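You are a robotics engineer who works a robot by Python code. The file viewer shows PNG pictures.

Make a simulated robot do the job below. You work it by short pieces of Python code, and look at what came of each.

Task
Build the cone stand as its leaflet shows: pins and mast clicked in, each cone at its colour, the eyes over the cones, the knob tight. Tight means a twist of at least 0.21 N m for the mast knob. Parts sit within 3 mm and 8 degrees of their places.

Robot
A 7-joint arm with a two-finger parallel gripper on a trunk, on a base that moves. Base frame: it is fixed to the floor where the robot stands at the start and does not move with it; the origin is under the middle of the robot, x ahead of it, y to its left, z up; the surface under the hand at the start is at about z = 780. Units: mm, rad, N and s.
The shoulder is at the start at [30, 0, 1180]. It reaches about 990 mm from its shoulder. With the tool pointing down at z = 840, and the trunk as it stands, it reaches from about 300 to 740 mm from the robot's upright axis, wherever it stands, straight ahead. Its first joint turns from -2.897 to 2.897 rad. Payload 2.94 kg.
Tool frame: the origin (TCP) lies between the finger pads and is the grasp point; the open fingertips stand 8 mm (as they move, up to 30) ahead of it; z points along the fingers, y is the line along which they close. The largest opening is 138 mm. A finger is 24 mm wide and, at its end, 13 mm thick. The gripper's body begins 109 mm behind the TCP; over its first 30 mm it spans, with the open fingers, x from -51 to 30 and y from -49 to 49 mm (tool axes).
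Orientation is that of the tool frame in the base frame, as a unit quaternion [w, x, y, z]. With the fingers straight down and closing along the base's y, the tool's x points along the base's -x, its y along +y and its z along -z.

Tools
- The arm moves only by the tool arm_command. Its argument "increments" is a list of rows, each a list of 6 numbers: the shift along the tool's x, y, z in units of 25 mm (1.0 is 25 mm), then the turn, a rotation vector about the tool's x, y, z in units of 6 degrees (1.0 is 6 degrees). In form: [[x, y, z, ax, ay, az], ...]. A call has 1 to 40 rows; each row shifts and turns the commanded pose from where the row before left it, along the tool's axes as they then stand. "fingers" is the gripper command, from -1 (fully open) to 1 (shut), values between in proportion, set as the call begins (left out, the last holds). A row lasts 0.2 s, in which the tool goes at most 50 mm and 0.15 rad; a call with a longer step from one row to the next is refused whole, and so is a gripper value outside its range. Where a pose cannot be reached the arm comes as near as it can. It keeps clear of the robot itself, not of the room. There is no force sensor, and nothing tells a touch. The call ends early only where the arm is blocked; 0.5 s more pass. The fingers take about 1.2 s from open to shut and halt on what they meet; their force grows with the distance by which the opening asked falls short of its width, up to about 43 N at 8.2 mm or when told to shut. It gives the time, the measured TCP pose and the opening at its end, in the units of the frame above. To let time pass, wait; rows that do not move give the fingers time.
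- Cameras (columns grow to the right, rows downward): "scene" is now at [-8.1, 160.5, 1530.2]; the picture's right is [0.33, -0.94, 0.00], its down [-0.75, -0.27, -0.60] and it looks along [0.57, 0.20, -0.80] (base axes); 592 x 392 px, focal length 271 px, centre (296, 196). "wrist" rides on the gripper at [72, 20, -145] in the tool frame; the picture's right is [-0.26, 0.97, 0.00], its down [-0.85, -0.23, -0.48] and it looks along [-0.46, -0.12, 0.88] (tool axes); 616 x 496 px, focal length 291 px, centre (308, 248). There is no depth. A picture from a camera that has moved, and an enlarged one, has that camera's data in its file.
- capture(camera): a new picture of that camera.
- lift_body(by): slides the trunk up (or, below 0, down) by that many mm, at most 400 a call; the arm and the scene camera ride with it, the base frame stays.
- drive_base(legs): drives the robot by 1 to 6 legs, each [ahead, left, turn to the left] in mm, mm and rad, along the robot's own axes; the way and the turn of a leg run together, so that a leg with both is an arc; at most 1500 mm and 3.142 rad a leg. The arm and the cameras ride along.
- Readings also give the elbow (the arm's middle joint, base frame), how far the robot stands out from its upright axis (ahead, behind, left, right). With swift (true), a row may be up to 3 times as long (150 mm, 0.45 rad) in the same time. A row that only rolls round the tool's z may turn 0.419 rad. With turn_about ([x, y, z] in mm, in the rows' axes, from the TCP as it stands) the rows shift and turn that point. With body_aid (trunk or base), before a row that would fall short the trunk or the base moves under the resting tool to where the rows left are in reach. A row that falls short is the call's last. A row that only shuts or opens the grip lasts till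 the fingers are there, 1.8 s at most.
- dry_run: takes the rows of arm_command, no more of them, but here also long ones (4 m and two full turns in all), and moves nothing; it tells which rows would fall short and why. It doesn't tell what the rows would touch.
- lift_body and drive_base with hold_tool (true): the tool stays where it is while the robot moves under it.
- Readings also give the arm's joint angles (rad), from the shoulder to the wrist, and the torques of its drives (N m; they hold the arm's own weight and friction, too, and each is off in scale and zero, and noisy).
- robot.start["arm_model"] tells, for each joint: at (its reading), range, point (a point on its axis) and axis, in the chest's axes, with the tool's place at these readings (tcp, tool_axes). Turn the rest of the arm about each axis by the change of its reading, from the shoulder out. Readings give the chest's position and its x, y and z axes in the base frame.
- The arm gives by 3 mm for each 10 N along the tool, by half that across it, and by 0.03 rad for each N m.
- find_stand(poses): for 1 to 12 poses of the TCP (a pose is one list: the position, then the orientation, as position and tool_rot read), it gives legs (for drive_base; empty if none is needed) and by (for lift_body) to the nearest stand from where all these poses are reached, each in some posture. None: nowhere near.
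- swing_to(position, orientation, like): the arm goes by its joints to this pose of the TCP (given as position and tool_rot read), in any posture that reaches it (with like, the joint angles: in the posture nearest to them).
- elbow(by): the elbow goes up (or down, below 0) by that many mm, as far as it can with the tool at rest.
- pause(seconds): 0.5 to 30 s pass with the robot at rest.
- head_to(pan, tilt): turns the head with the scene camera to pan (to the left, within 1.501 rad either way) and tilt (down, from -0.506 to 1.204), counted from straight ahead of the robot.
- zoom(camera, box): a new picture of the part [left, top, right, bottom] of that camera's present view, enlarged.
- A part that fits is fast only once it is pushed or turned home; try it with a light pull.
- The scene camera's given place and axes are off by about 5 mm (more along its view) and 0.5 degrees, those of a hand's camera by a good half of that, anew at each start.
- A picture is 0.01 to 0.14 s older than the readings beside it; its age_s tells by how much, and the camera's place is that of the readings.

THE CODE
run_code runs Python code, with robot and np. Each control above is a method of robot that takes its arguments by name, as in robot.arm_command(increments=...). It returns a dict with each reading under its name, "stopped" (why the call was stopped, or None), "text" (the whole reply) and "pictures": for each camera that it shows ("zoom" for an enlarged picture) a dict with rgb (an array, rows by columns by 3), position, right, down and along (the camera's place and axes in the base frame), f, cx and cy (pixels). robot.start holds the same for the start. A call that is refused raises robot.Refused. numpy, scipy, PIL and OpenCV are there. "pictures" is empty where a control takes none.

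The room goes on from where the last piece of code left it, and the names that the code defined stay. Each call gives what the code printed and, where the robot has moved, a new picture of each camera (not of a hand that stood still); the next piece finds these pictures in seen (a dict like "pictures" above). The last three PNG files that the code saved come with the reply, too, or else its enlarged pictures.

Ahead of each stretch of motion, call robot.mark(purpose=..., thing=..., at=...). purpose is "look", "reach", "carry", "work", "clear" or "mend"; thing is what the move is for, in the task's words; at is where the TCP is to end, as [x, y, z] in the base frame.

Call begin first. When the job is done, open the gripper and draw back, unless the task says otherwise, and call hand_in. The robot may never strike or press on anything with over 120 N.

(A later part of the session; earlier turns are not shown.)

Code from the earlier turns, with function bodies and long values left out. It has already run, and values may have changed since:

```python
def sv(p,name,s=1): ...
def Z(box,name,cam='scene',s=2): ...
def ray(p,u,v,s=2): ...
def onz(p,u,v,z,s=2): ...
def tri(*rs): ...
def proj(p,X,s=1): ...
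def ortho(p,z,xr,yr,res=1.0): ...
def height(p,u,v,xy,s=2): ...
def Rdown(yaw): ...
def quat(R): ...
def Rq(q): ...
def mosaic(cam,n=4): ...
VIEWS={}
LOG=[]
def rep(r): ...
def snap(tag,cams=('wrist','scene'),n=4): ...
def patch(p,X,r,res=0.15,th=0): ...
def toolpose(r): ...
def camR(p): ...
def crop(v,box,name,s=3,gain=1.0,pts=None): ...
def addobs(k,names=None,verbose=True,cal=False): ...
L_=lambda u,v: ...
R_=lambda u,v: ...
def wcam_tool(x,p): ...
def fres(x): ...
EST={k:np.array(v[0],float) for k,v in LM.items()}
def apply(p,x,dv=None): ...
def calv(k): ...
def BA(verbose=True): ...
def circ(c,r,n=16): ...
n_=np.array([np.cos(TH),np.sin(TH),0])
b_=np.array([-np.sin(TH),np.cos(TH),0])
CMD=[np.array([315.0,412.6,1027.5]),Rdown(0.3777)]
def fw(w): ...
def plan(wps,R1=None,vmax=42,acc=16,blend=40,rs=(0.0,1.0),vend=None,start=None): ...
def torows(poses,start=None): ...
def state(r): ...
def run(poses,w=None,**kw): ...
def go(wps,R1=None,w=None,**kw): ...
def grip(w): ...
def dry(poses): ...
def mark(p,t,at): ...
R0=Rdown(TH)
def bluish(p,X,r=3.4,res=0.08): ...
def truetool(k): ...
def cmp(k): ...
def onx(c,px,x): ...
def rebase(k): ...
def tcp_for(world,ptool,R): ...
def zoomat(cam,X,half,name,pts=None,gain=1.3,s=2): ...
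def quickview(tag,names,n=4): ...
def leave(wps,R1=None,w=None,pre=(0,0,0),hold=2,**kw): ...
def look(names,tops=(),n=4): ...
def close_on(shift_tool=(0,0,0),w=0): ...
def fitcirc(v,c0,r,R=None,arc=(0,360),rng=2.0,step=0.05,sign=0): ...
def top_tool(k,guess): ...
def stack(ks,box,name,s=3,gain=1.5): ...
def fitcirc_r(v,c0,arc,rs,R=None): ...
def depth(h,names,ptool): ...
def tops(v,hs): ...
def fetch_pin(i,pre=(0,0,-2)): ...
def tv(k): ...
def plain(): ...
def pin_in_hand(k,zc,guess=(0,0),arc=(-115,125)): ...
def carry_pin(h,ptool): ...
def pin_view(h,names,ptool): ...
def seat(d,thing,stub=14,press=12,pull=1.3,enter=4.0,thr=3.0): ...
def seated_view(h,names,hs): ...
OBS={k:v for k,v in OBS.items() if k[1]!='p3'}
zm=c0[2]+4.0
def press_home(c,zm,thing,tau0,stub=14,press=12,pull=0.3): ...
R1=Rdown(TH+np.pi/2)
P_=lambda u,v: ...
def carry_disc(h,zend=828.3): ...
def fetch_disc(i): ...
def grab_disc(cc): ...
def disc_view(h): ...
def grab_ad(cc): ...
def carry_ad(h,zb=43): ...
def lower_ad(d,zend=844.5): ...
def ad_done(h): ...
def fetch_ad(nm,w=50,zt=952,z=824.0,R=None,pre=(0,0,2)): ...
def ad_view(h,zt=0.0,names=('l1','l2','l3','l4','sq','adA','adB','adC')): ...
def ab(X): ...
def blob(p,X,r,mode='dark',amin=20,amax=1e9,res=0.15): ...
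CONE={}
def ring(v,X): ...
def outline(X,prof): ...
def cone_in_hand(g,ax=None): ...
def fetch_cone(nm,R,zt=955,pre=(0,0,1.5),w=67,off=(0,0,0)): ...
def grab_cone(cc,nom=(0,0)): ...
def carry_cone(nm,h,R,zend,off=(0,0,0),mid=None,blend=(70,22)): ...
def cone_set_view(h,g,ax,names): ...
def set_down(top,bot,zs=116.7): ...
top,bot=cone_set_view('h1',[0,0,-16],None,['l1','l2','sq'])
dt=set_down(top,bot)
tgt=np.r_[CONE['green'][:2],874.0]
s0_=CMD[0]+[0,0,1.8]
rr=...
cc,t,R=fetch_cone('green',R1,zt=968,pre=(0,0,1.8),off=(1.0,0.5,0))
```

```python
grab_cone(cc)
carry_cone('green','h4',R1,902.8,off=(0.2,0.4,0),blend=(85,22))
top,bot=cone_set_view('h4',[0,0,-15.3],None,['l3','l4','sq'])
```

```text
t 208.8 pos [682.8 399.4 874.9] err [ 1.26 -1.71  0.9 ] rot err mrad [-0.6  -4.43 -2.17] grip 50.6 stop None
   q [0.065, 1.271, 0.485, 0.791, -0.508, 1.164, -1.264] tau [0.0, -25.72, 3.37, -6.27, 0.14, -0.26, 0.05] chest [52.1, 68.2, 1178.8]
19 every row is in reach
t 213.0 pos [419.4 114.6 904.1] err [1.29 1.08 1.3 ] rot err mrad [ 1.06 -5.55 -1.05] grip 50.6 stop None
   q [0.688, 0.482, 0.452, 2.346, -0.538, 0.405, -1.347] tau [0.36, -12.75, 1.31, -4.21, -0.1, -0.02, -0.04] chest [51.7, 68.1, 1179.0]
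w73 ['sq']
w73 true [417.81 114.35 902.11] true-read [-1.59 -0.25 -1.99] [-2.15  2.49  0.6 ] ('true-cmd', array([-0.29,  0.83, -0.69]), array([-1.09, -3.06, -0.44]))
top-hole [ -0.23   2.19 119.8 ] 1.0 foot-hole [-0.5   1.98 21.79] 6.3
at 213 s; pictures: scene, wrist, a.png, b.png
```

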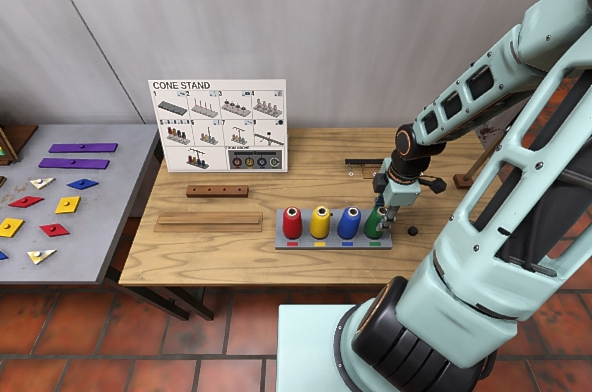

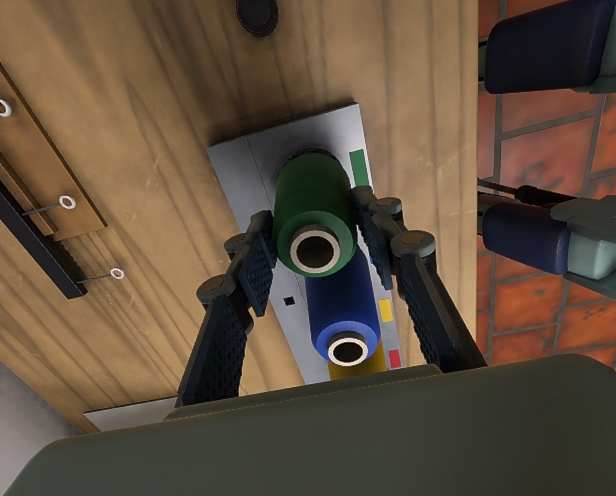

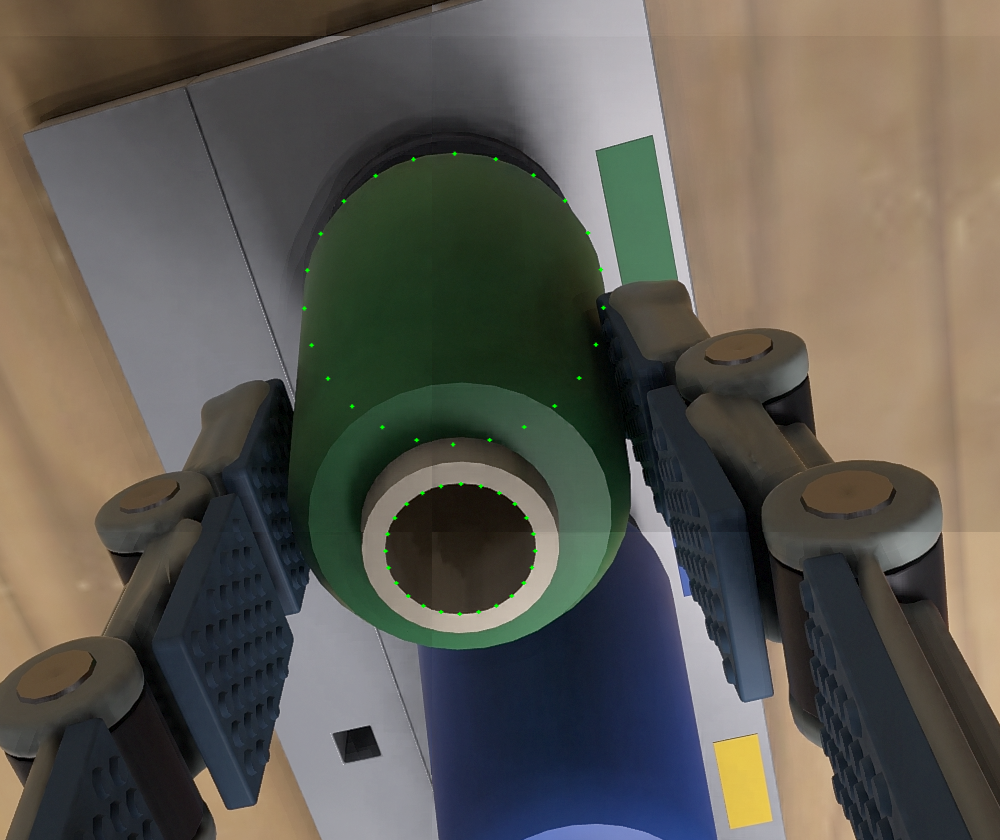

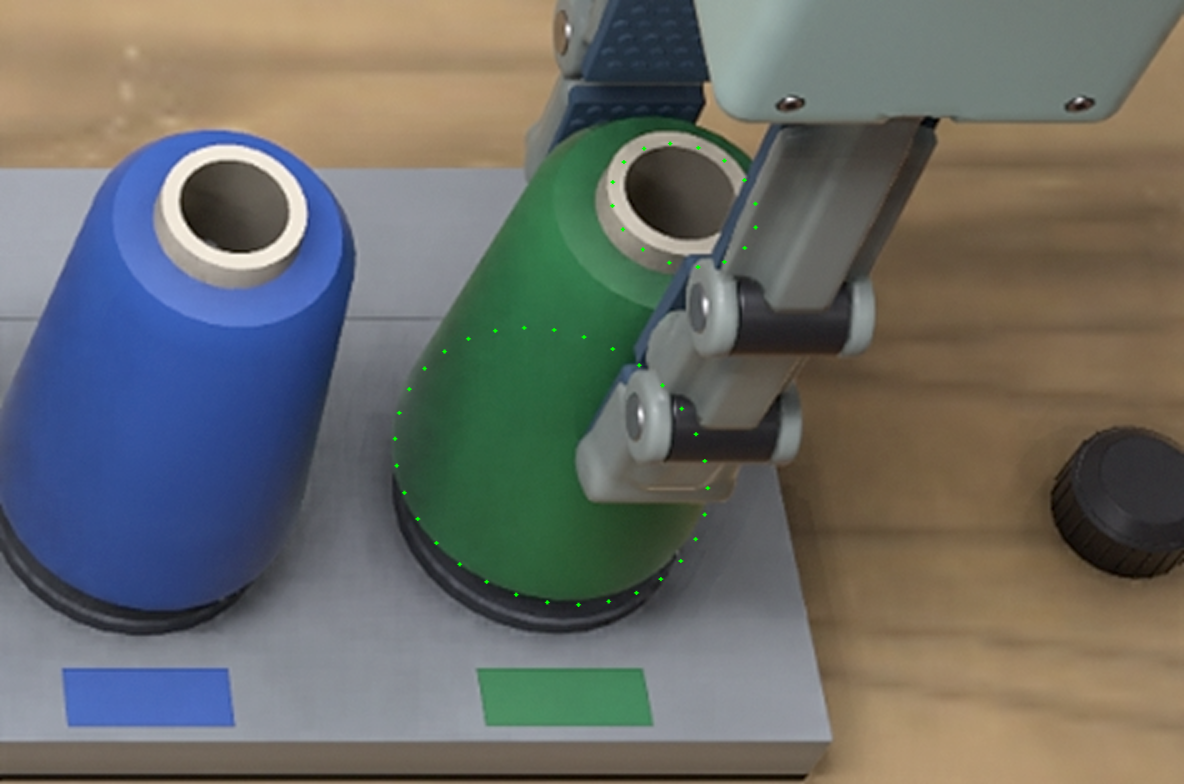

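```python
import inspect
mark('carry','green cone',CMD[0]-np.array([0,1.7,4.9]))
dt=set_down(top,bot)
k=plain();print(k)
print(LOG[-1]['text'])
zm2=zoomat('scene',[719,-133,915],70,'a.png')
```

```text
t 213.9 pos [419.2 112.7 902. ] err [0.8  0.85 4.1 ] rot err mrad [ 7.74 -2.84 -1.05] grip 50.6 stop None
   q [0.695, 0.49, 0.45, 2.342, -0.539, 0.4, -1.356] tau [0.98, -11.26, 0.78, -3.81, -0.25, -0.08, 0.03] chest [51.2, 68.1, 1179.2]
dtau 1.4900000000000002
w74
clock: 213.9
position: [419.2, 112.7, 902.0]
tool_rot: [-0.004, 0.827, -0.563, -0.001]
grip_width: 50.6
joint angles: [0.695, 0.49, 0.45, 2.342, -0.539, 0.4, -1.356]
joint torques: [0.98, -11.26, 0.78, -3.81, -0.25, -0.08, 0.03]
elbow: [274.6, 34.1, 1480.9]
joints allow a turn about the tool's z of: [5.934, -2.269]
trunk travel left (down, up): [-400.0, 54.0]
robot x, y, heading: [54.4, 69.3, 0.376]
stands out: [403.0, 283.0, 283.0, 283.0]
chest position: [51.2, 68.1, 1179.2]
chest axes: [[0.9294, 0.369, 0.0005], [-0.369, 0.9294, -0.0001], [-0.0005, 0.0, 1.0]]
head pan, tilt: [-0.002, 0.981]
at 214 s; pictures: scene, wrist, a.png
```

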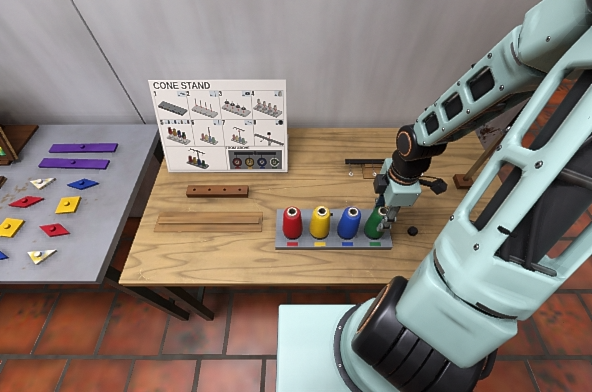

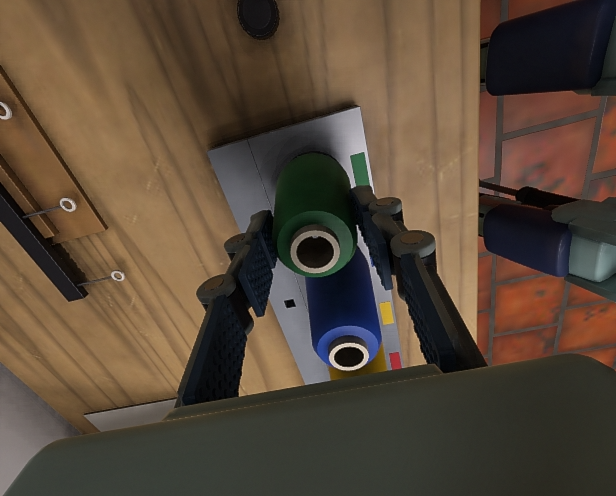

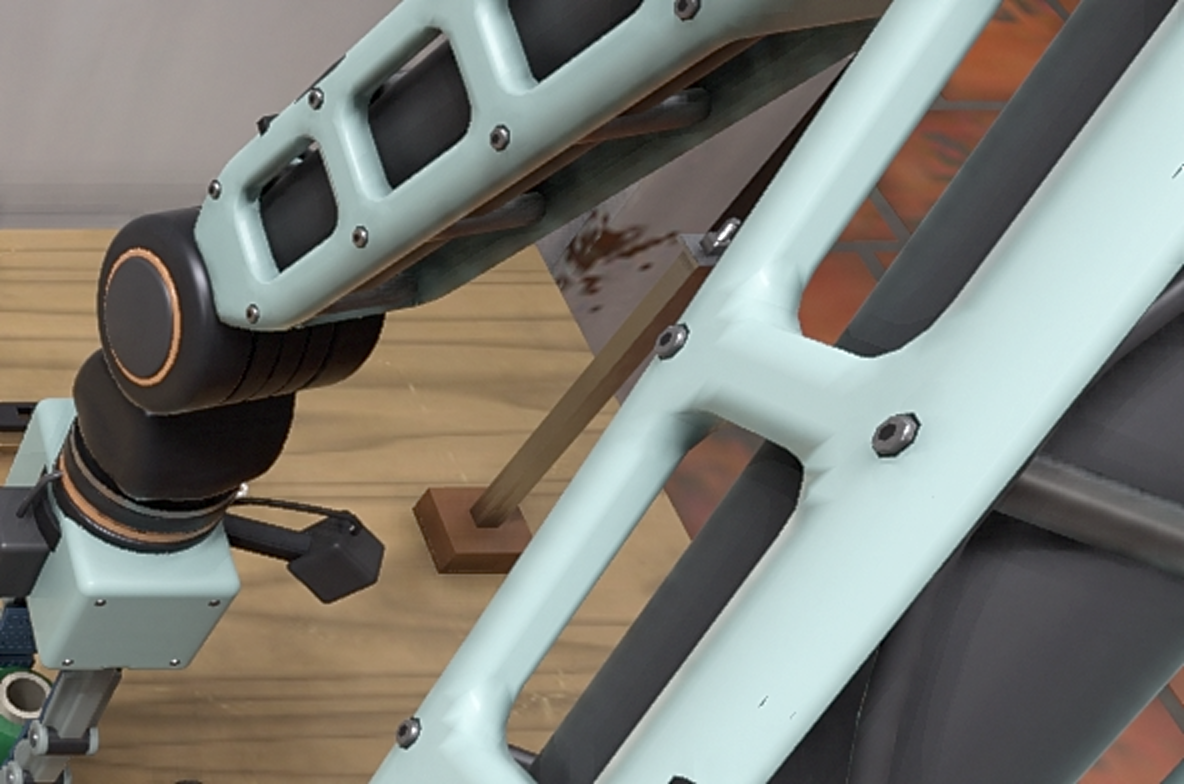

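```python
for r in LOG[-16:]:
    print(r['clock'],r['position'],r['joint torques'][1],r['joint torques'][3],r['grip_width'], None if r.get('cmd') is None else np.round(r['cmd'][0],1))
zs=zoomat('scene',[EST['h3'][0]*0.5+EST['h4'][0]*0.5,EST['h3'][1]*0.5+EST['h4'][1]*0.5,860],33,'a.png')
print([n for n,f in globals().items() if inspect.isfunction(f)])
```

```text
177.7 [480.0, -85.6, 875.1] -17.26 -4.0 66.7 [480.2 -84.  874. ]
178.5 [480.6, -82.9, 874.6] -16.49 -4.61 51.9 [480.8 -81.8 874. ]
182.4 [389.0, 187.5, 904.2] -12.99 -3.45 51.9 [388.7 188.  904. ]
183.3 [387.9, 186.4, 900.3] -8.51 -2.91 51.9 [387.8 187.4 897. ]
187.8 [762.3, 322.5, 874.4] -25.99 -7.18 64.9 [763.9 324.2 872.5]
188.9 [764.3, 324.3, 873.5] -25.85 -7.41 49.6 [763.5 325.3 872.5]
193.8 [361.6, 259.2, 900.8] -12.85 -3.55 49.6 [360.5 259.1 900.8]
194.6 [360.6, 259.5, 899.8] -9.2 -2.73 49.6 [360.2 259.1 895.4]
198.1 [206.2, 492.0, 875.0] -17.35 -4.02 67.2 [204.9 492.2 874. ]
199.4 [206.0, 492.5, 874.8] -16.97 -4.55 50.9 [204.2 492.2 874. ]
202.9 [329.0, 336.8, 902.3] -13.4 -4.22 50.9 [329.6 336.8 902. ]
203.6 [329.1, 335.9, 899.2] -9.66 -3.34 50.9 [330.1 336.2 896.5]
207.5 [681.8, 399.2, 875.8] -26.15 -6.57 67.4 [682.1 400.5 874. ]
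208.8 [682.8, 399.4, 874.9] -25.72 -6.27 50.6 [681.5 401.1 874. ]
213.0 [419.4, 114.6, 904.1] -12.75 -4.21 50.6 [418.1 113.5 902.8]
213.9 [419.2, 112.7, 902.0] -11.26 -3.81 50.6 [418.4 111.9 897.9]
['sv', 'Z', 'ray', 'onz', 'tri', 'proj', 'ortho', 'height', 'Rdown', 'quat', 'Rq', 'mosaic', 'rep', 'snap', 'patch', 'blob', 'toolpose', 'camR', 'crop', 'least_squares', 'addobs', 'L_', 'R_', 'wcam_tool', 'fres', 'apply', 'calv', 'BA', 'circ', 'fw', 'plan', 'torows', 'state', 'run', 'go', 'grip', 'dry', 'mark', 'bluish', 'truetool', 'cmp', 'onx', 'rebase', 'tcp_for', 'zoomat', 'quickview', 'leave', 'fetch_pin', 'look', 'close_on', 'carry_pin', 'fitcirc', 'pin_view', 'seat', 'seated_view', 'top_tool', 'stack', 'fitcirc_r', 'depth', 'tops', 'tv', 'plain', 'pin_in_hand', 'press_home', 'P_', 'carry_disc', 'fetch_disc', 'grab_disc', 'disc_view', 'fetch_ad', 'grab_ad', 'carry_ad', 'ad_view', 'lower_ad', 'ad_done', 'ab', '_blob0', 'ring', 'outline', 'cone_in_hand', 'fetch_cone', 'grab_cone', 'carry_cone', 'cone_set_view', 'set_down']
at 214 s; pictures: a.png
```

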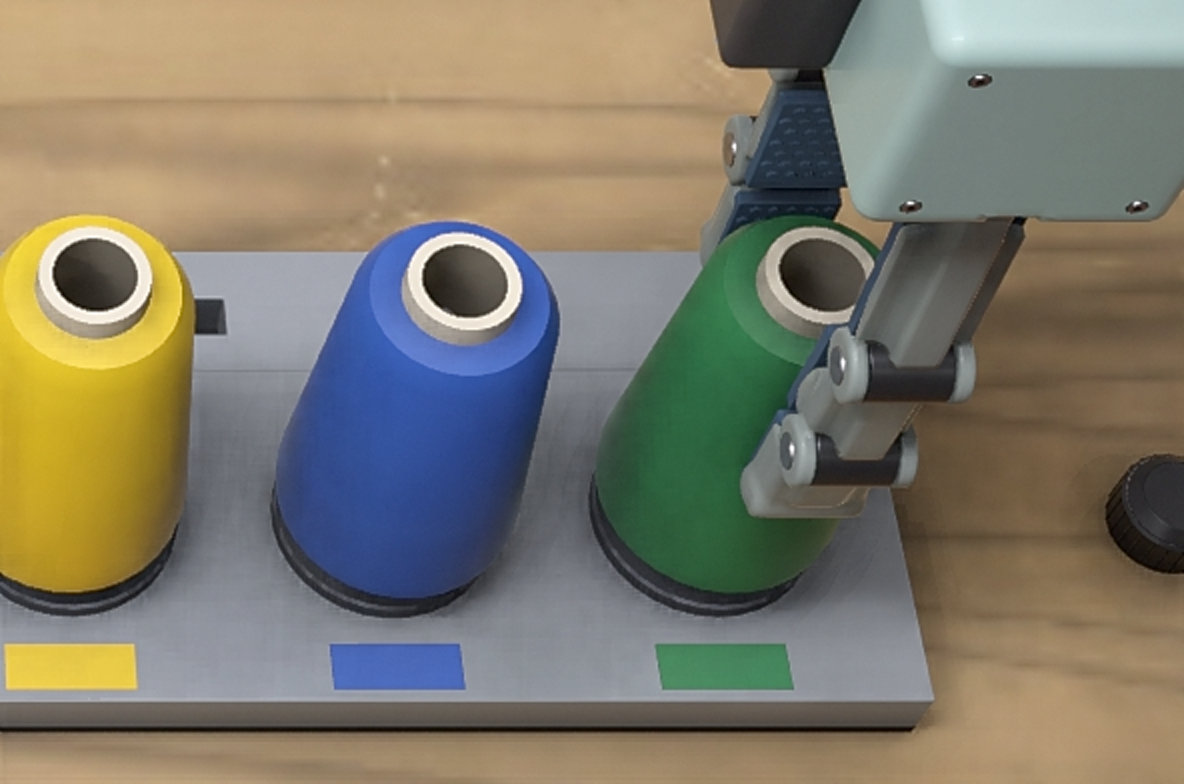

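```python
kk=[k for k in VIEWS if k[0]=='w'][-3:];print(kk,[[l for k2,l in OBS if k2==k] for k in kk])
t_,R_t=truetool('w73');g=R_t.T@(EST['h4']+top-t_);print(g)
top2,bot2=cone_set_view('h4',g,None,[l for k2,l in OBS if k2=='w73'])
```

```text
['w72', 'w73', 'w74'] [[], ['sq'], []]
[ -0.9   -0.28 -15.3 ]
w75 ['sq']
w75 true [418.85 111.23 900.64] true-read [-0.35 -1.47 -1.36] [-4.82 -0.91  1.62] ('true-cmd', array([ 0.45, -0.62,  2.73]), array([ 2.92, -3.75,  0.59]))
top-hole [  0.85  -0.9  118.36] 0.98 foot-hole [ 0.61 -0.79 20.35] 5.8
at 214 s; pictures: a.png, b.png
```

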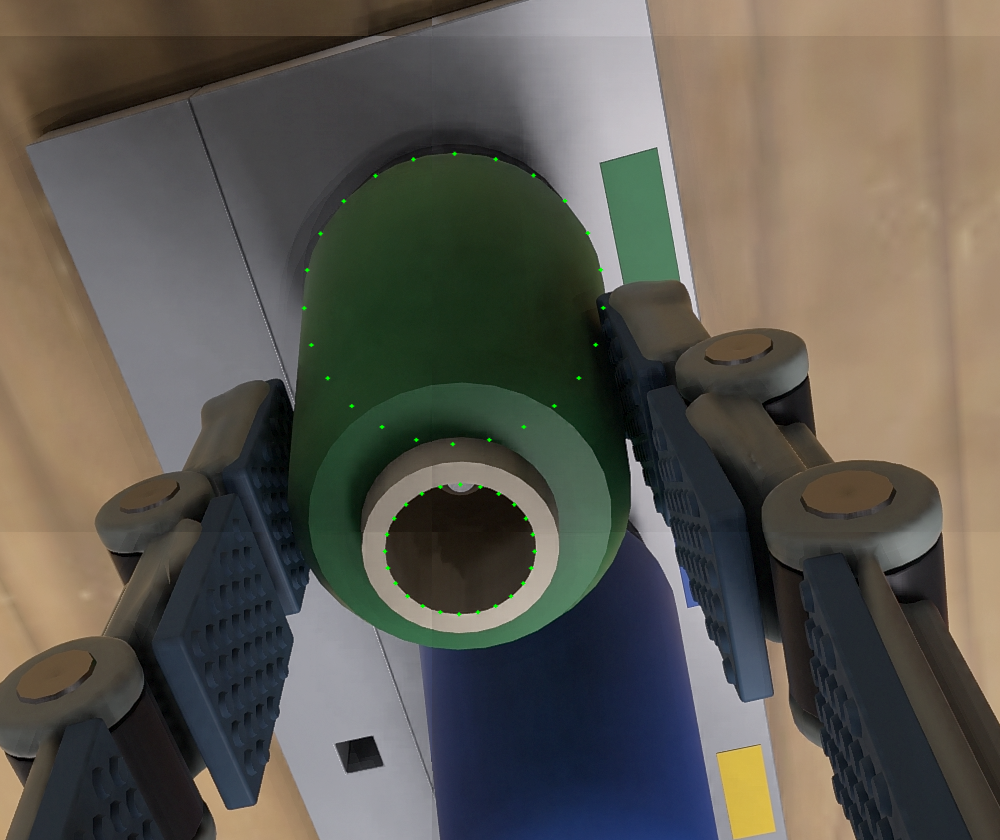

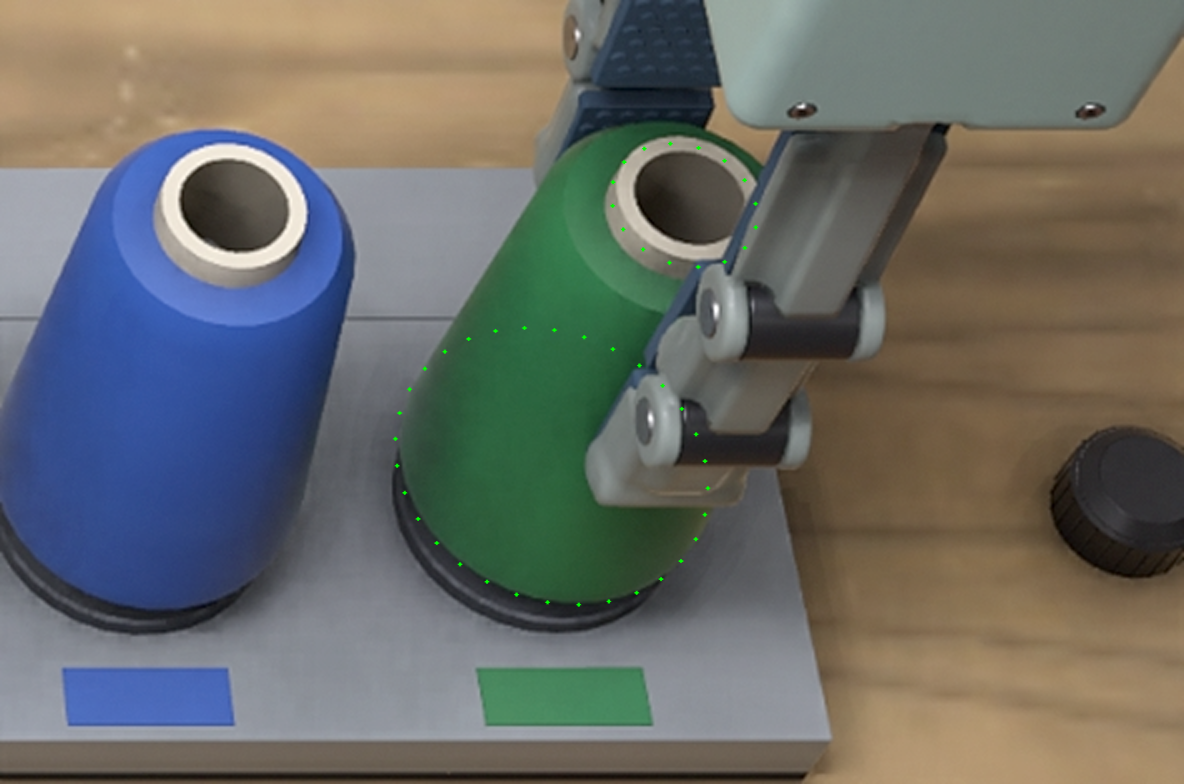

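```python
Xt=np.array([719,-133,1020.]);Xb=np.array([719,-133,800.])
for k in VIEWS:
    v=calv(k);H,W=v['rgb'].shape[:2]
    o=[]
    for X in (Xt,Xb):
        q=proj(v,X);ok=(X-v['position'])@v['along']>0 and 0<q[0]<W and 0<q[1]<H
        o.append((np.round(q).astype(int).tolist(),int(np.linalg.norm(X-v['position']))) if ok else None)
    if o[0] or o[1]: print(k,o,np.round(v['position']))
print(zm['position'],zm['f'],zm['rgb'].shape)
```

```text
s0 [([1925, 559], 937), ([1787, 755], 1074)] [  -9.  159. 1534.]
w0 [None, ([722, 1528], 673)] [ 298.  240. 1171.]
s1 [([2029, 523], 941), ([1861, 721], 1077)] [  -4.  190. 1530.]
w4 [None, ([440, 1502], 517)] [ 342.  102. 1066.]
w5 [None, ([419, 1529], 507)] [ 345.  101. 1051.]
w6 [None, ([420, 1528], 511)] [ 344.  102. 1055.]
w7 [None, ([410, 1536], 507)] [ 345.  103. 1049.]
w8 [None, ([386, 1573], 500)] [ 344.  101. 1035.]
w9 [None, ([384, 1578], 500)] [ 345.  102. 1035.]
w11 [None, ([220, 1558], 569)] [ 316.  177. 1057.]
w12 [None, ([180, 1604], 560)] [ 319.  175. 1041.]
w13 [None, ([193, 1586], 562)] [ 319.  176. 1046.]
w14 [None, ([179, 1606], 560)] [ 317.  176. 1038.]
w15 [None, ([173, 1610], 559)] [ 316.  176. 1035.]
w16 [None, ([174, 1612], 559)] [ 317.  177. 1037.]
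w17 [None, ([175, 1610], 560)] [ 317.  177. 1038.]
w18 [None, ([175, 1610], 560)] [ 317.  177. 1038.]
w19 [None, ([174, 1611], 559)] [ 317.  177. 1037.]
w20 [None, ([169, 1615], 559)] [ 317.  177. 1034.]
w21 [None, ([8, 1810], 537)] [316. 177. 976.]
w23 [None, ([1, 1816], 536)] [317. 177. 974.]
w25 [None, ([30, 1785], 539)] [316. 176. 982.]
w27 [None, ([244, 1769], 473)] [349. 102. 978.]
w28 [None, ([238, 1782], 473)] [346. 102. 972.]
w29 [None, ([233, 1788], 473)] [346. 102. 973.]
w30 [None, ([233, 1789], 473)] [347. 102. 973.]
w31 [None, ([235, 1787], 473)] [347. 102. 973.]
w32 [None, ([241, 1779], 474)] [346. 103. 975.]
w33 [None, ([273, 1742], 479)] [345. 102. 987.]
w34 [None, ([231, 1791], 472)] [347. 102. 973.]
w62 [None, ([476, 165], 192)] [ 627. -123.  968.]
Traceback (most recent call last):
  File "code100", line 9, in <module>
    print(zm['position'],zm['f'],zm['rgb'].shape)
          ~~^^^^^^^^^^^^
IndexError: invalid index to scalar variable.
at 214 s; pictures: none, as the robot has not moved
```

```python
crop(calv('s0'),[1740,510,1990,800],'a.png',4,1.3)
crop(calv('s1'),[1810,480,2090,770],'b.png',4,1.3)
crop(calv('w62'),[0,0,1000,800],'c.png',1,1.5)
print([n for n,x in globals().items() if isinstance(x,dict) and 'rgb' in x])
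```

```text
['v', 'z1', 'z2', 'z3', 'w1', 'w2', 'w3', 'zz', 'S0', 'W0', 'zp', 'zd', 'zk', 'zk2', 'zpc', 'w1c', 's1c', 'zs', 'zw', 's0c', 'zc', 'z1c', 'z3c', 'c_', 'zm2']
at 214 s; pictures: a.png, b.png, c.png
```

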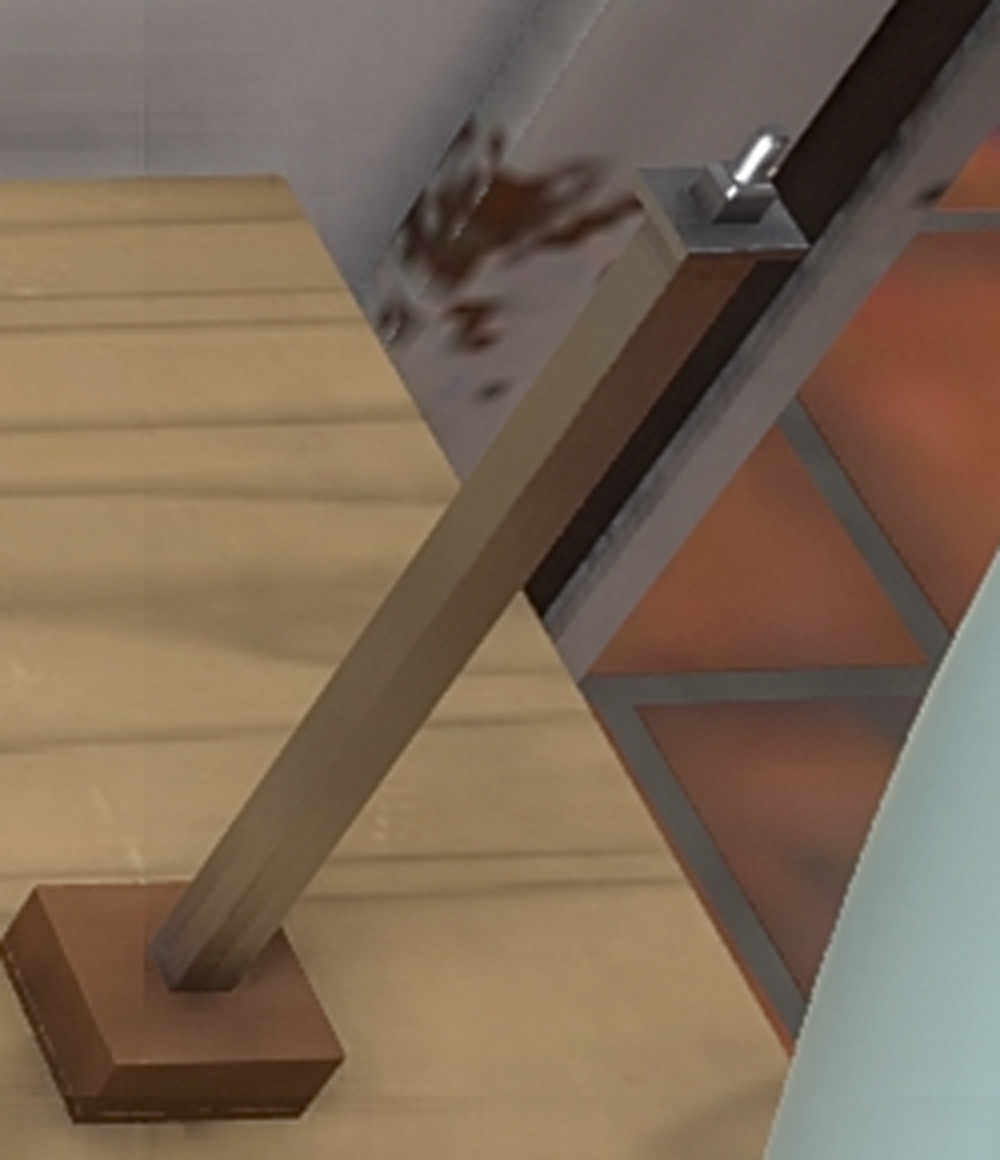

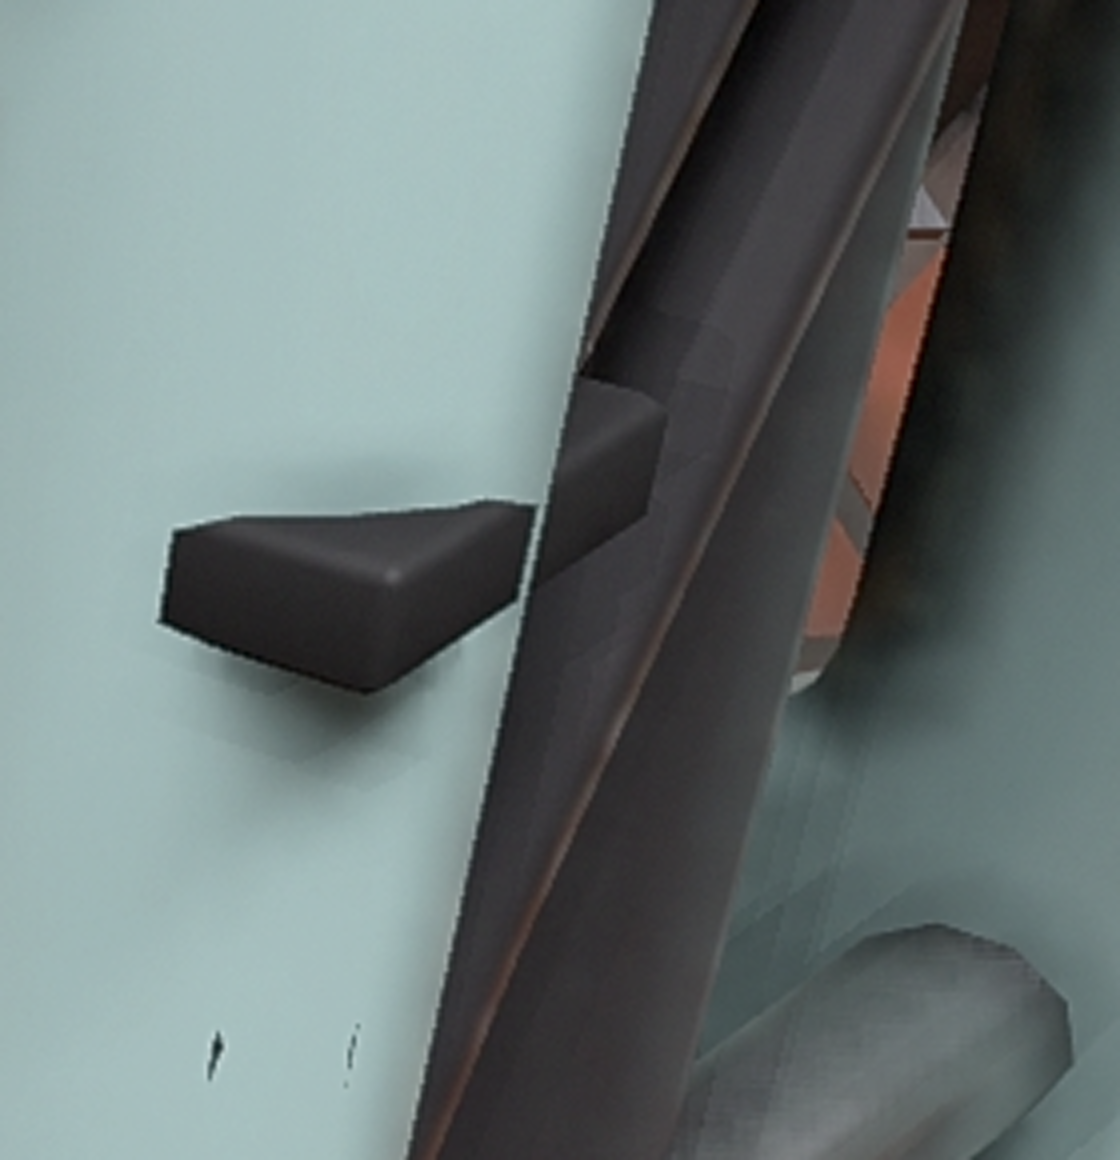

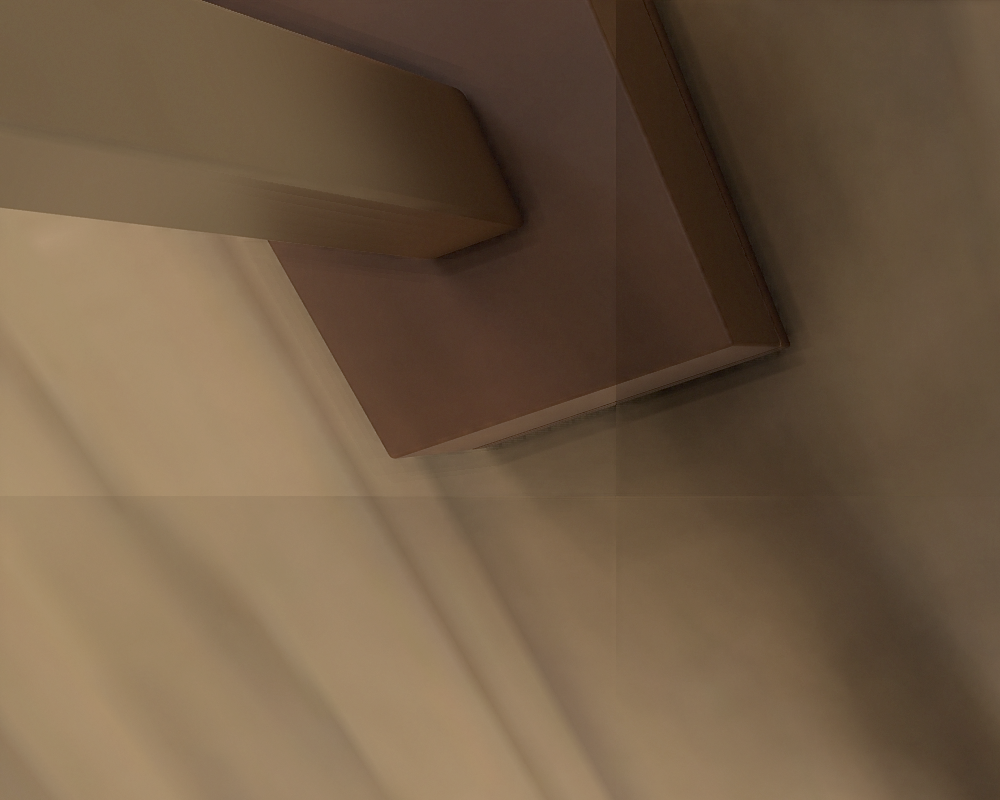

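```python
s0=calv('s0');w62=calv('w62')
S=lambda u,v:(1740+u/4,510+v/4)
for nm,(ps,pw) in {'blockNL':((115,1062),(731,344)),'blockFL':((37,887),(393,458)),'footNL':((172,991),(525,222)),'footNR':((233,990),(462,90)),'footFL':((150,945),(436,260))}.items():
    X,e=tri(ray(s0,*S(*ps),1),ray(w62,*pw,1));print(nm,ab(X),e)
for z in (797,798,800):
    print(z,[np.round(ab(onz(w62,*p,z,1))[:2],1) for p in [(731,344),(393,458),(525,222),(462,90),(436,260)]])
    print(z,[np.round(ab(onz(s0,*S(*p),z,1))[:2],1) for p in [(115,1062),(37,887),(345,1057),(172,991),(233,990),(150,945)]])
```

```text
blockNL [ 598.39 -363.29  800.46] [0.64, 0.64]
blockFL [ 646.   -362.79  802.14] [0.83, 0.83]
footNL [ 615.57 -381.15  802.35] [0.61, 0.61]
footNR [ 615.69 -394.46  802.04] [0.73, 0.73]
footFL [ 627.38 -380.25  803.61] [0.59, 0.59]
797 [array([ 600.2, -363.3]), array([ 650.3, -363.2]), array([ 618.7, -382.1]), array([ 618.7, -395.6]), array([ 631.6, -381.5])]
797 [array([ 600.3, -365.9]), array([ 649.1, -366.3]), array([ 599.9, -415.5]), array([ 619.1, -385.2]), array([ 618.9, -398.5]), array([ 631.9, -385.1])]
798 [array([ 599.9, -363.2]), array([ 649.7, -363.1]), array([ 618.2, -381.8]), array([ 618.3, -395.3]), array([ 631.1, -381.3])]
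798 [array([ 599.6, -365.2]), array([ 648.3, -365.6]), array([ 599.1, -414.7]), array([ 618.3, -384.5]), array([ 618.1, -397.7]), array([ 631.1, -384.4])]
800 [array([ 599.1, -363. ]), array([ 648.4, -362.9]), array([ 617.3, -381.4]), array([ 617.3, -394.7]), array([ 630. , -380.8])]
800 [array([ 598.1, -363.8]), array([ 646.7, -364.2]), array([ 597.6, -413.2]), array([ 616.8, -383. ]), array([ 616.5, -396.3]), array([ 629.6, -383. ])]
at 214 s; pictures: none, as the robot has not moved
```

```python
def AB(a,b,z): return a*n_+b*b_+np.array([0,0,z])
ft=0.5*(onz(s0,*S(233,990),798,1)+onz(s0,*S(150,945),798,1));print(ab(ft))
for nm,p in {'flange':(723.5,208),'head base':((762+695)/2,(220+187)/2),'head top':((774+707)/2,(196+166)/2),'stud':(770,140)}.items():
    X,e=height(s0,*S(*p),ft,1);print(nm,ab(X),e)
zf=height(s0,*S(723.5,208),ft,1)[0][2]
print([np.round(ab(onz(s0,*S(*p),zf,1))[:2],1) for p in [(637,170),(690,251),(810,246)]])
print([np.round(ab(onz(s0,*S(*p),zf,1))[:2],1) for p in [(695,187),(717,221),(762,220)]])
print('zm2', ab(onz(zm2,488,512,798)),ab(height(zm2,733,224,ft)[0]),height(zm2,733,224,ft)[1])
cm=zoomat('scene',AB(624.5,-388.3,1015),12,'a.png')
print(robot.start['arm_model'])
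```

```text
[ 624.62 -391.08  798.  ]
flange [ 624.55 -391.15 1012.97] 0.09485496359300127
head base [ 624.38 -391.33 1014.16] 0.341266706816433
head top [ 624.72 -390.97 1019.04] 0.15700606619046972
stud [ 624.65 -391.04 1028.39] 0.049538735096501765
[array([ 635.1, -380.2]), array([ 613.7, -380.3]), array([ 614.2, -401.9])]
[array([ 630.2, -388.5]), array([ 621.2, -388.5]), array([ 621.2, -396.5])]
zm2 [ 629.5  -394.96  798.  ] [ 624.61 -391.08 1029.1 ] 0.002934568472748534
{'at': [-0.53302, 0.27454, 0.05603, 2.05931, -0.02042, 0.80809, 0.60092], 'range': [[-2.86234, 2.86234], [-1.46608, 2.05949], [-2.56563, 2.56563], [0.03491, 2.56563], [-2.86234, 2.86234], [-2.00713, 2.00713], [-3.00197, 3.00197]], 'point': [[30.0, 0.0, -140.0], [30.0, 0.0, 0.0], [55.2, 14.9, 104.0], [141.4, 67.9, 337.3], [228.1, 126.5, 284.6], [370.0, 223.9, 120.2], [370.0, 223.9, 50.2]], 'axis': [[0.0, 0.0, -1.0], [-0.5081, 0.8613, 0.0], [0.2335, 0.1377, 0.9626], [-0.5537, 0.8326, 0.0152], [0.5963, 0.4091, -0.6907], [-0.5654, 0.8248, 0.0005], [-0.0001, 0.0005, -1.0]], 'slides': [False, False, False, False, False, False, False], 'tcp': [370.0, 224.0, -151.8], 'tool_axes': [[-1.0, 0.0, 0.0001], [0.0, 1.0, 0.0005], [-0.0001, 0.0005, -1.0]]}
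at 214 s; pictures: a.png
```

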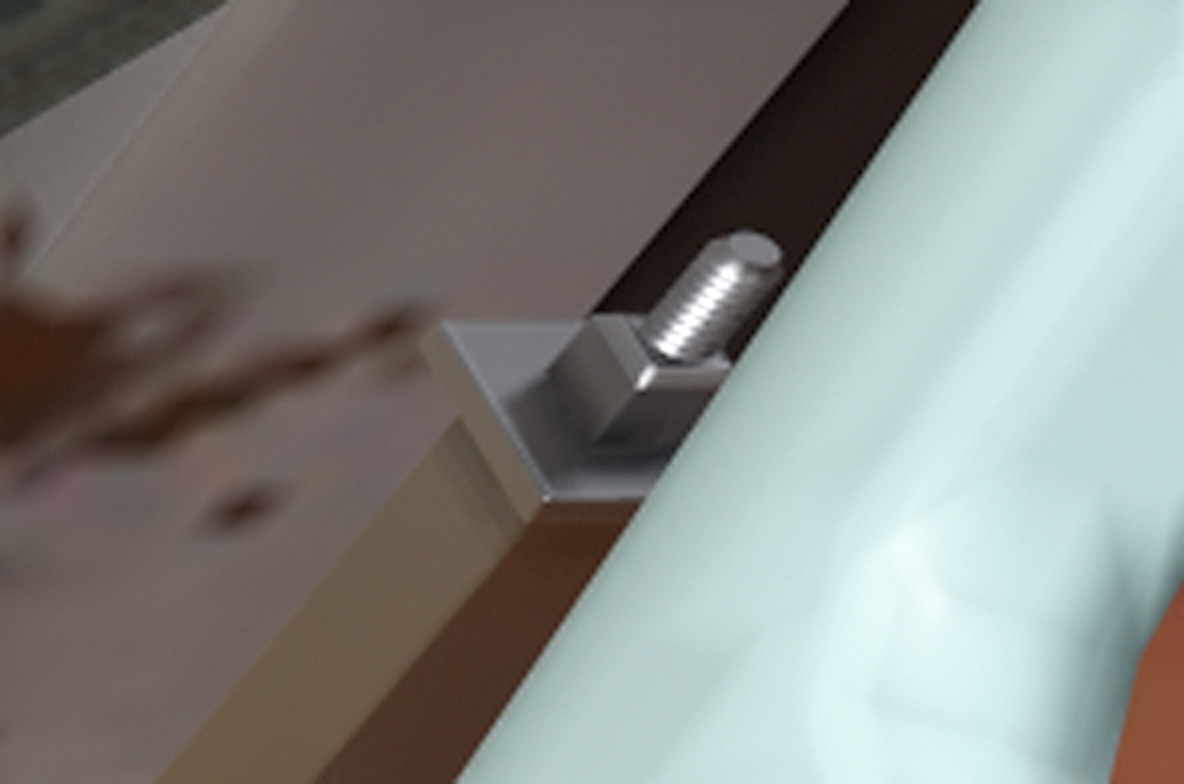

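```python
crop(s0,[1300,0,2368,1000],'a.png',1,1.2)
M=AB(624.5,-388.3,0)
tgt=M+[0,0,1070]
ps=plan([CMD[0]+[0,0,95],M*0.75+0.25*np.r_[CMD[0][:2],0]+[0,0,1082],tgt+[0,0,4]],R1,blend=[40,40],vend=10)
for p,_ in ps: print(np.round(ab(p)))
dry(ps)
```

```text
[430. -50. 907.]
[430. -50. 932.]
[432. -52. 973.]
[ 445.  -76. 1002.]
[ 465. -110. 1014.]
[ 485. -145. 1026.]
[ 504. -179. 1038.]
[ 524. -213. 1050.]
[ 544. -247. 1062.]
[ 563. -282. 1074.]
[ 584. -317. 1079.]
[ 601. -348. 1078.]
[ 614. -370. 1076.]
[ 622. -383. 1074.]
[ 624. -388. 1074.]
15 every row is in reach
at 214 s; pictures: scene, wrist, a.png
```

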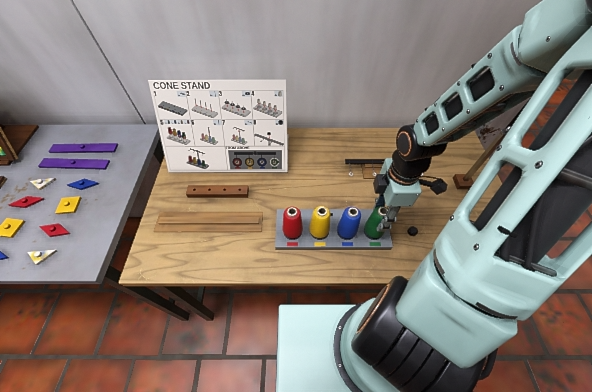

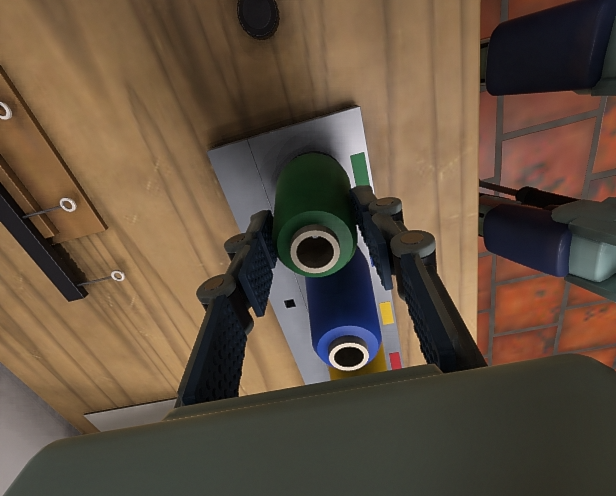

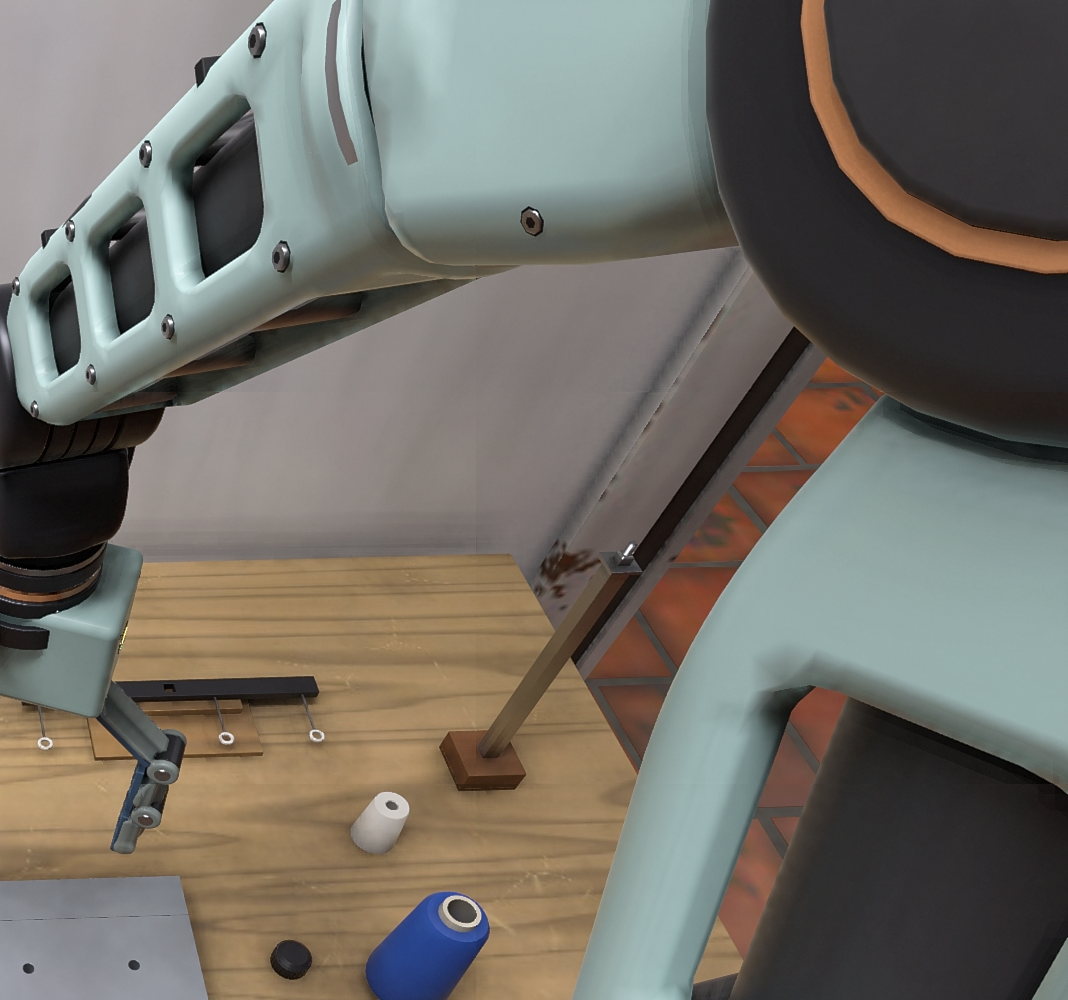

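```python
M=AB(624.5,-388.3,0)
tgt=M+[0,0,1056]
mark('reach','mast',M+[0,0,1043])
r=leave([CMD[0]+[0,0,100],M*0.72+0.28*np.r_[CMD[0][:2],0]+[0,0,1080],M+[0,0,1080],tgt],R1,w=67,pre=(0,0,1.8),blend=[30,40,20],vend=10)
k=plain();t,R=cmp(k);v=calv(k)
sq=lambda c,h,R_=R0:np.array([c+R_@np.array([x*h,y*h,0]) for x,y in [(1,1),(1,-1),(-1,-1),(-1,1)]])
pts=np.r_[sq(M+[0,0,1013],11),sq(M+[0,0,1019],4.2),[M+[0,0,1029]],sq(M+[0,0,798],25)]
c0=proj(v,M+[0,0,1013]).astype(int);print(c0)
crop(v,[c0[0]-300,c0[1]-420,c0[0]+300,c0[1]+200],'a.png',2,1.4,proj(v,pts))
zs=zoomat('scene',M+[0,0,1015],14,'b.png',pts)
zc=zoomat('scene',AB(430,70,860),45,'c.png')
```

```text
t 217.9 pos [ 723.3 -134.4 1055.2] err [-0.21 -2.86 -0.8 ] rot err mrad [-1.65  1.12 -1.05] grip 67.0 stop None
   q [0.85, 1.059, 0.476, 0.665, -0.414, 1.478, -2.129] tau [0.75, -26.03, 2.34, -6.97, -0.05, -0.2, 0.06] chest [51.7, 68.0, 1179.0]
w76 true [ 722.97 -132.62 1054.9 ] true-read [-0.33  1.78 -0.3 ] [0.11 1.23 1.29] ('true-cmd', array([-0.54, -1.07, -1.1 ]), array([-1.55,  2.36,  0.25]))
[1249  844]
at 218 s; pictures: scene, wrist, a.png, b.png, c.png
```

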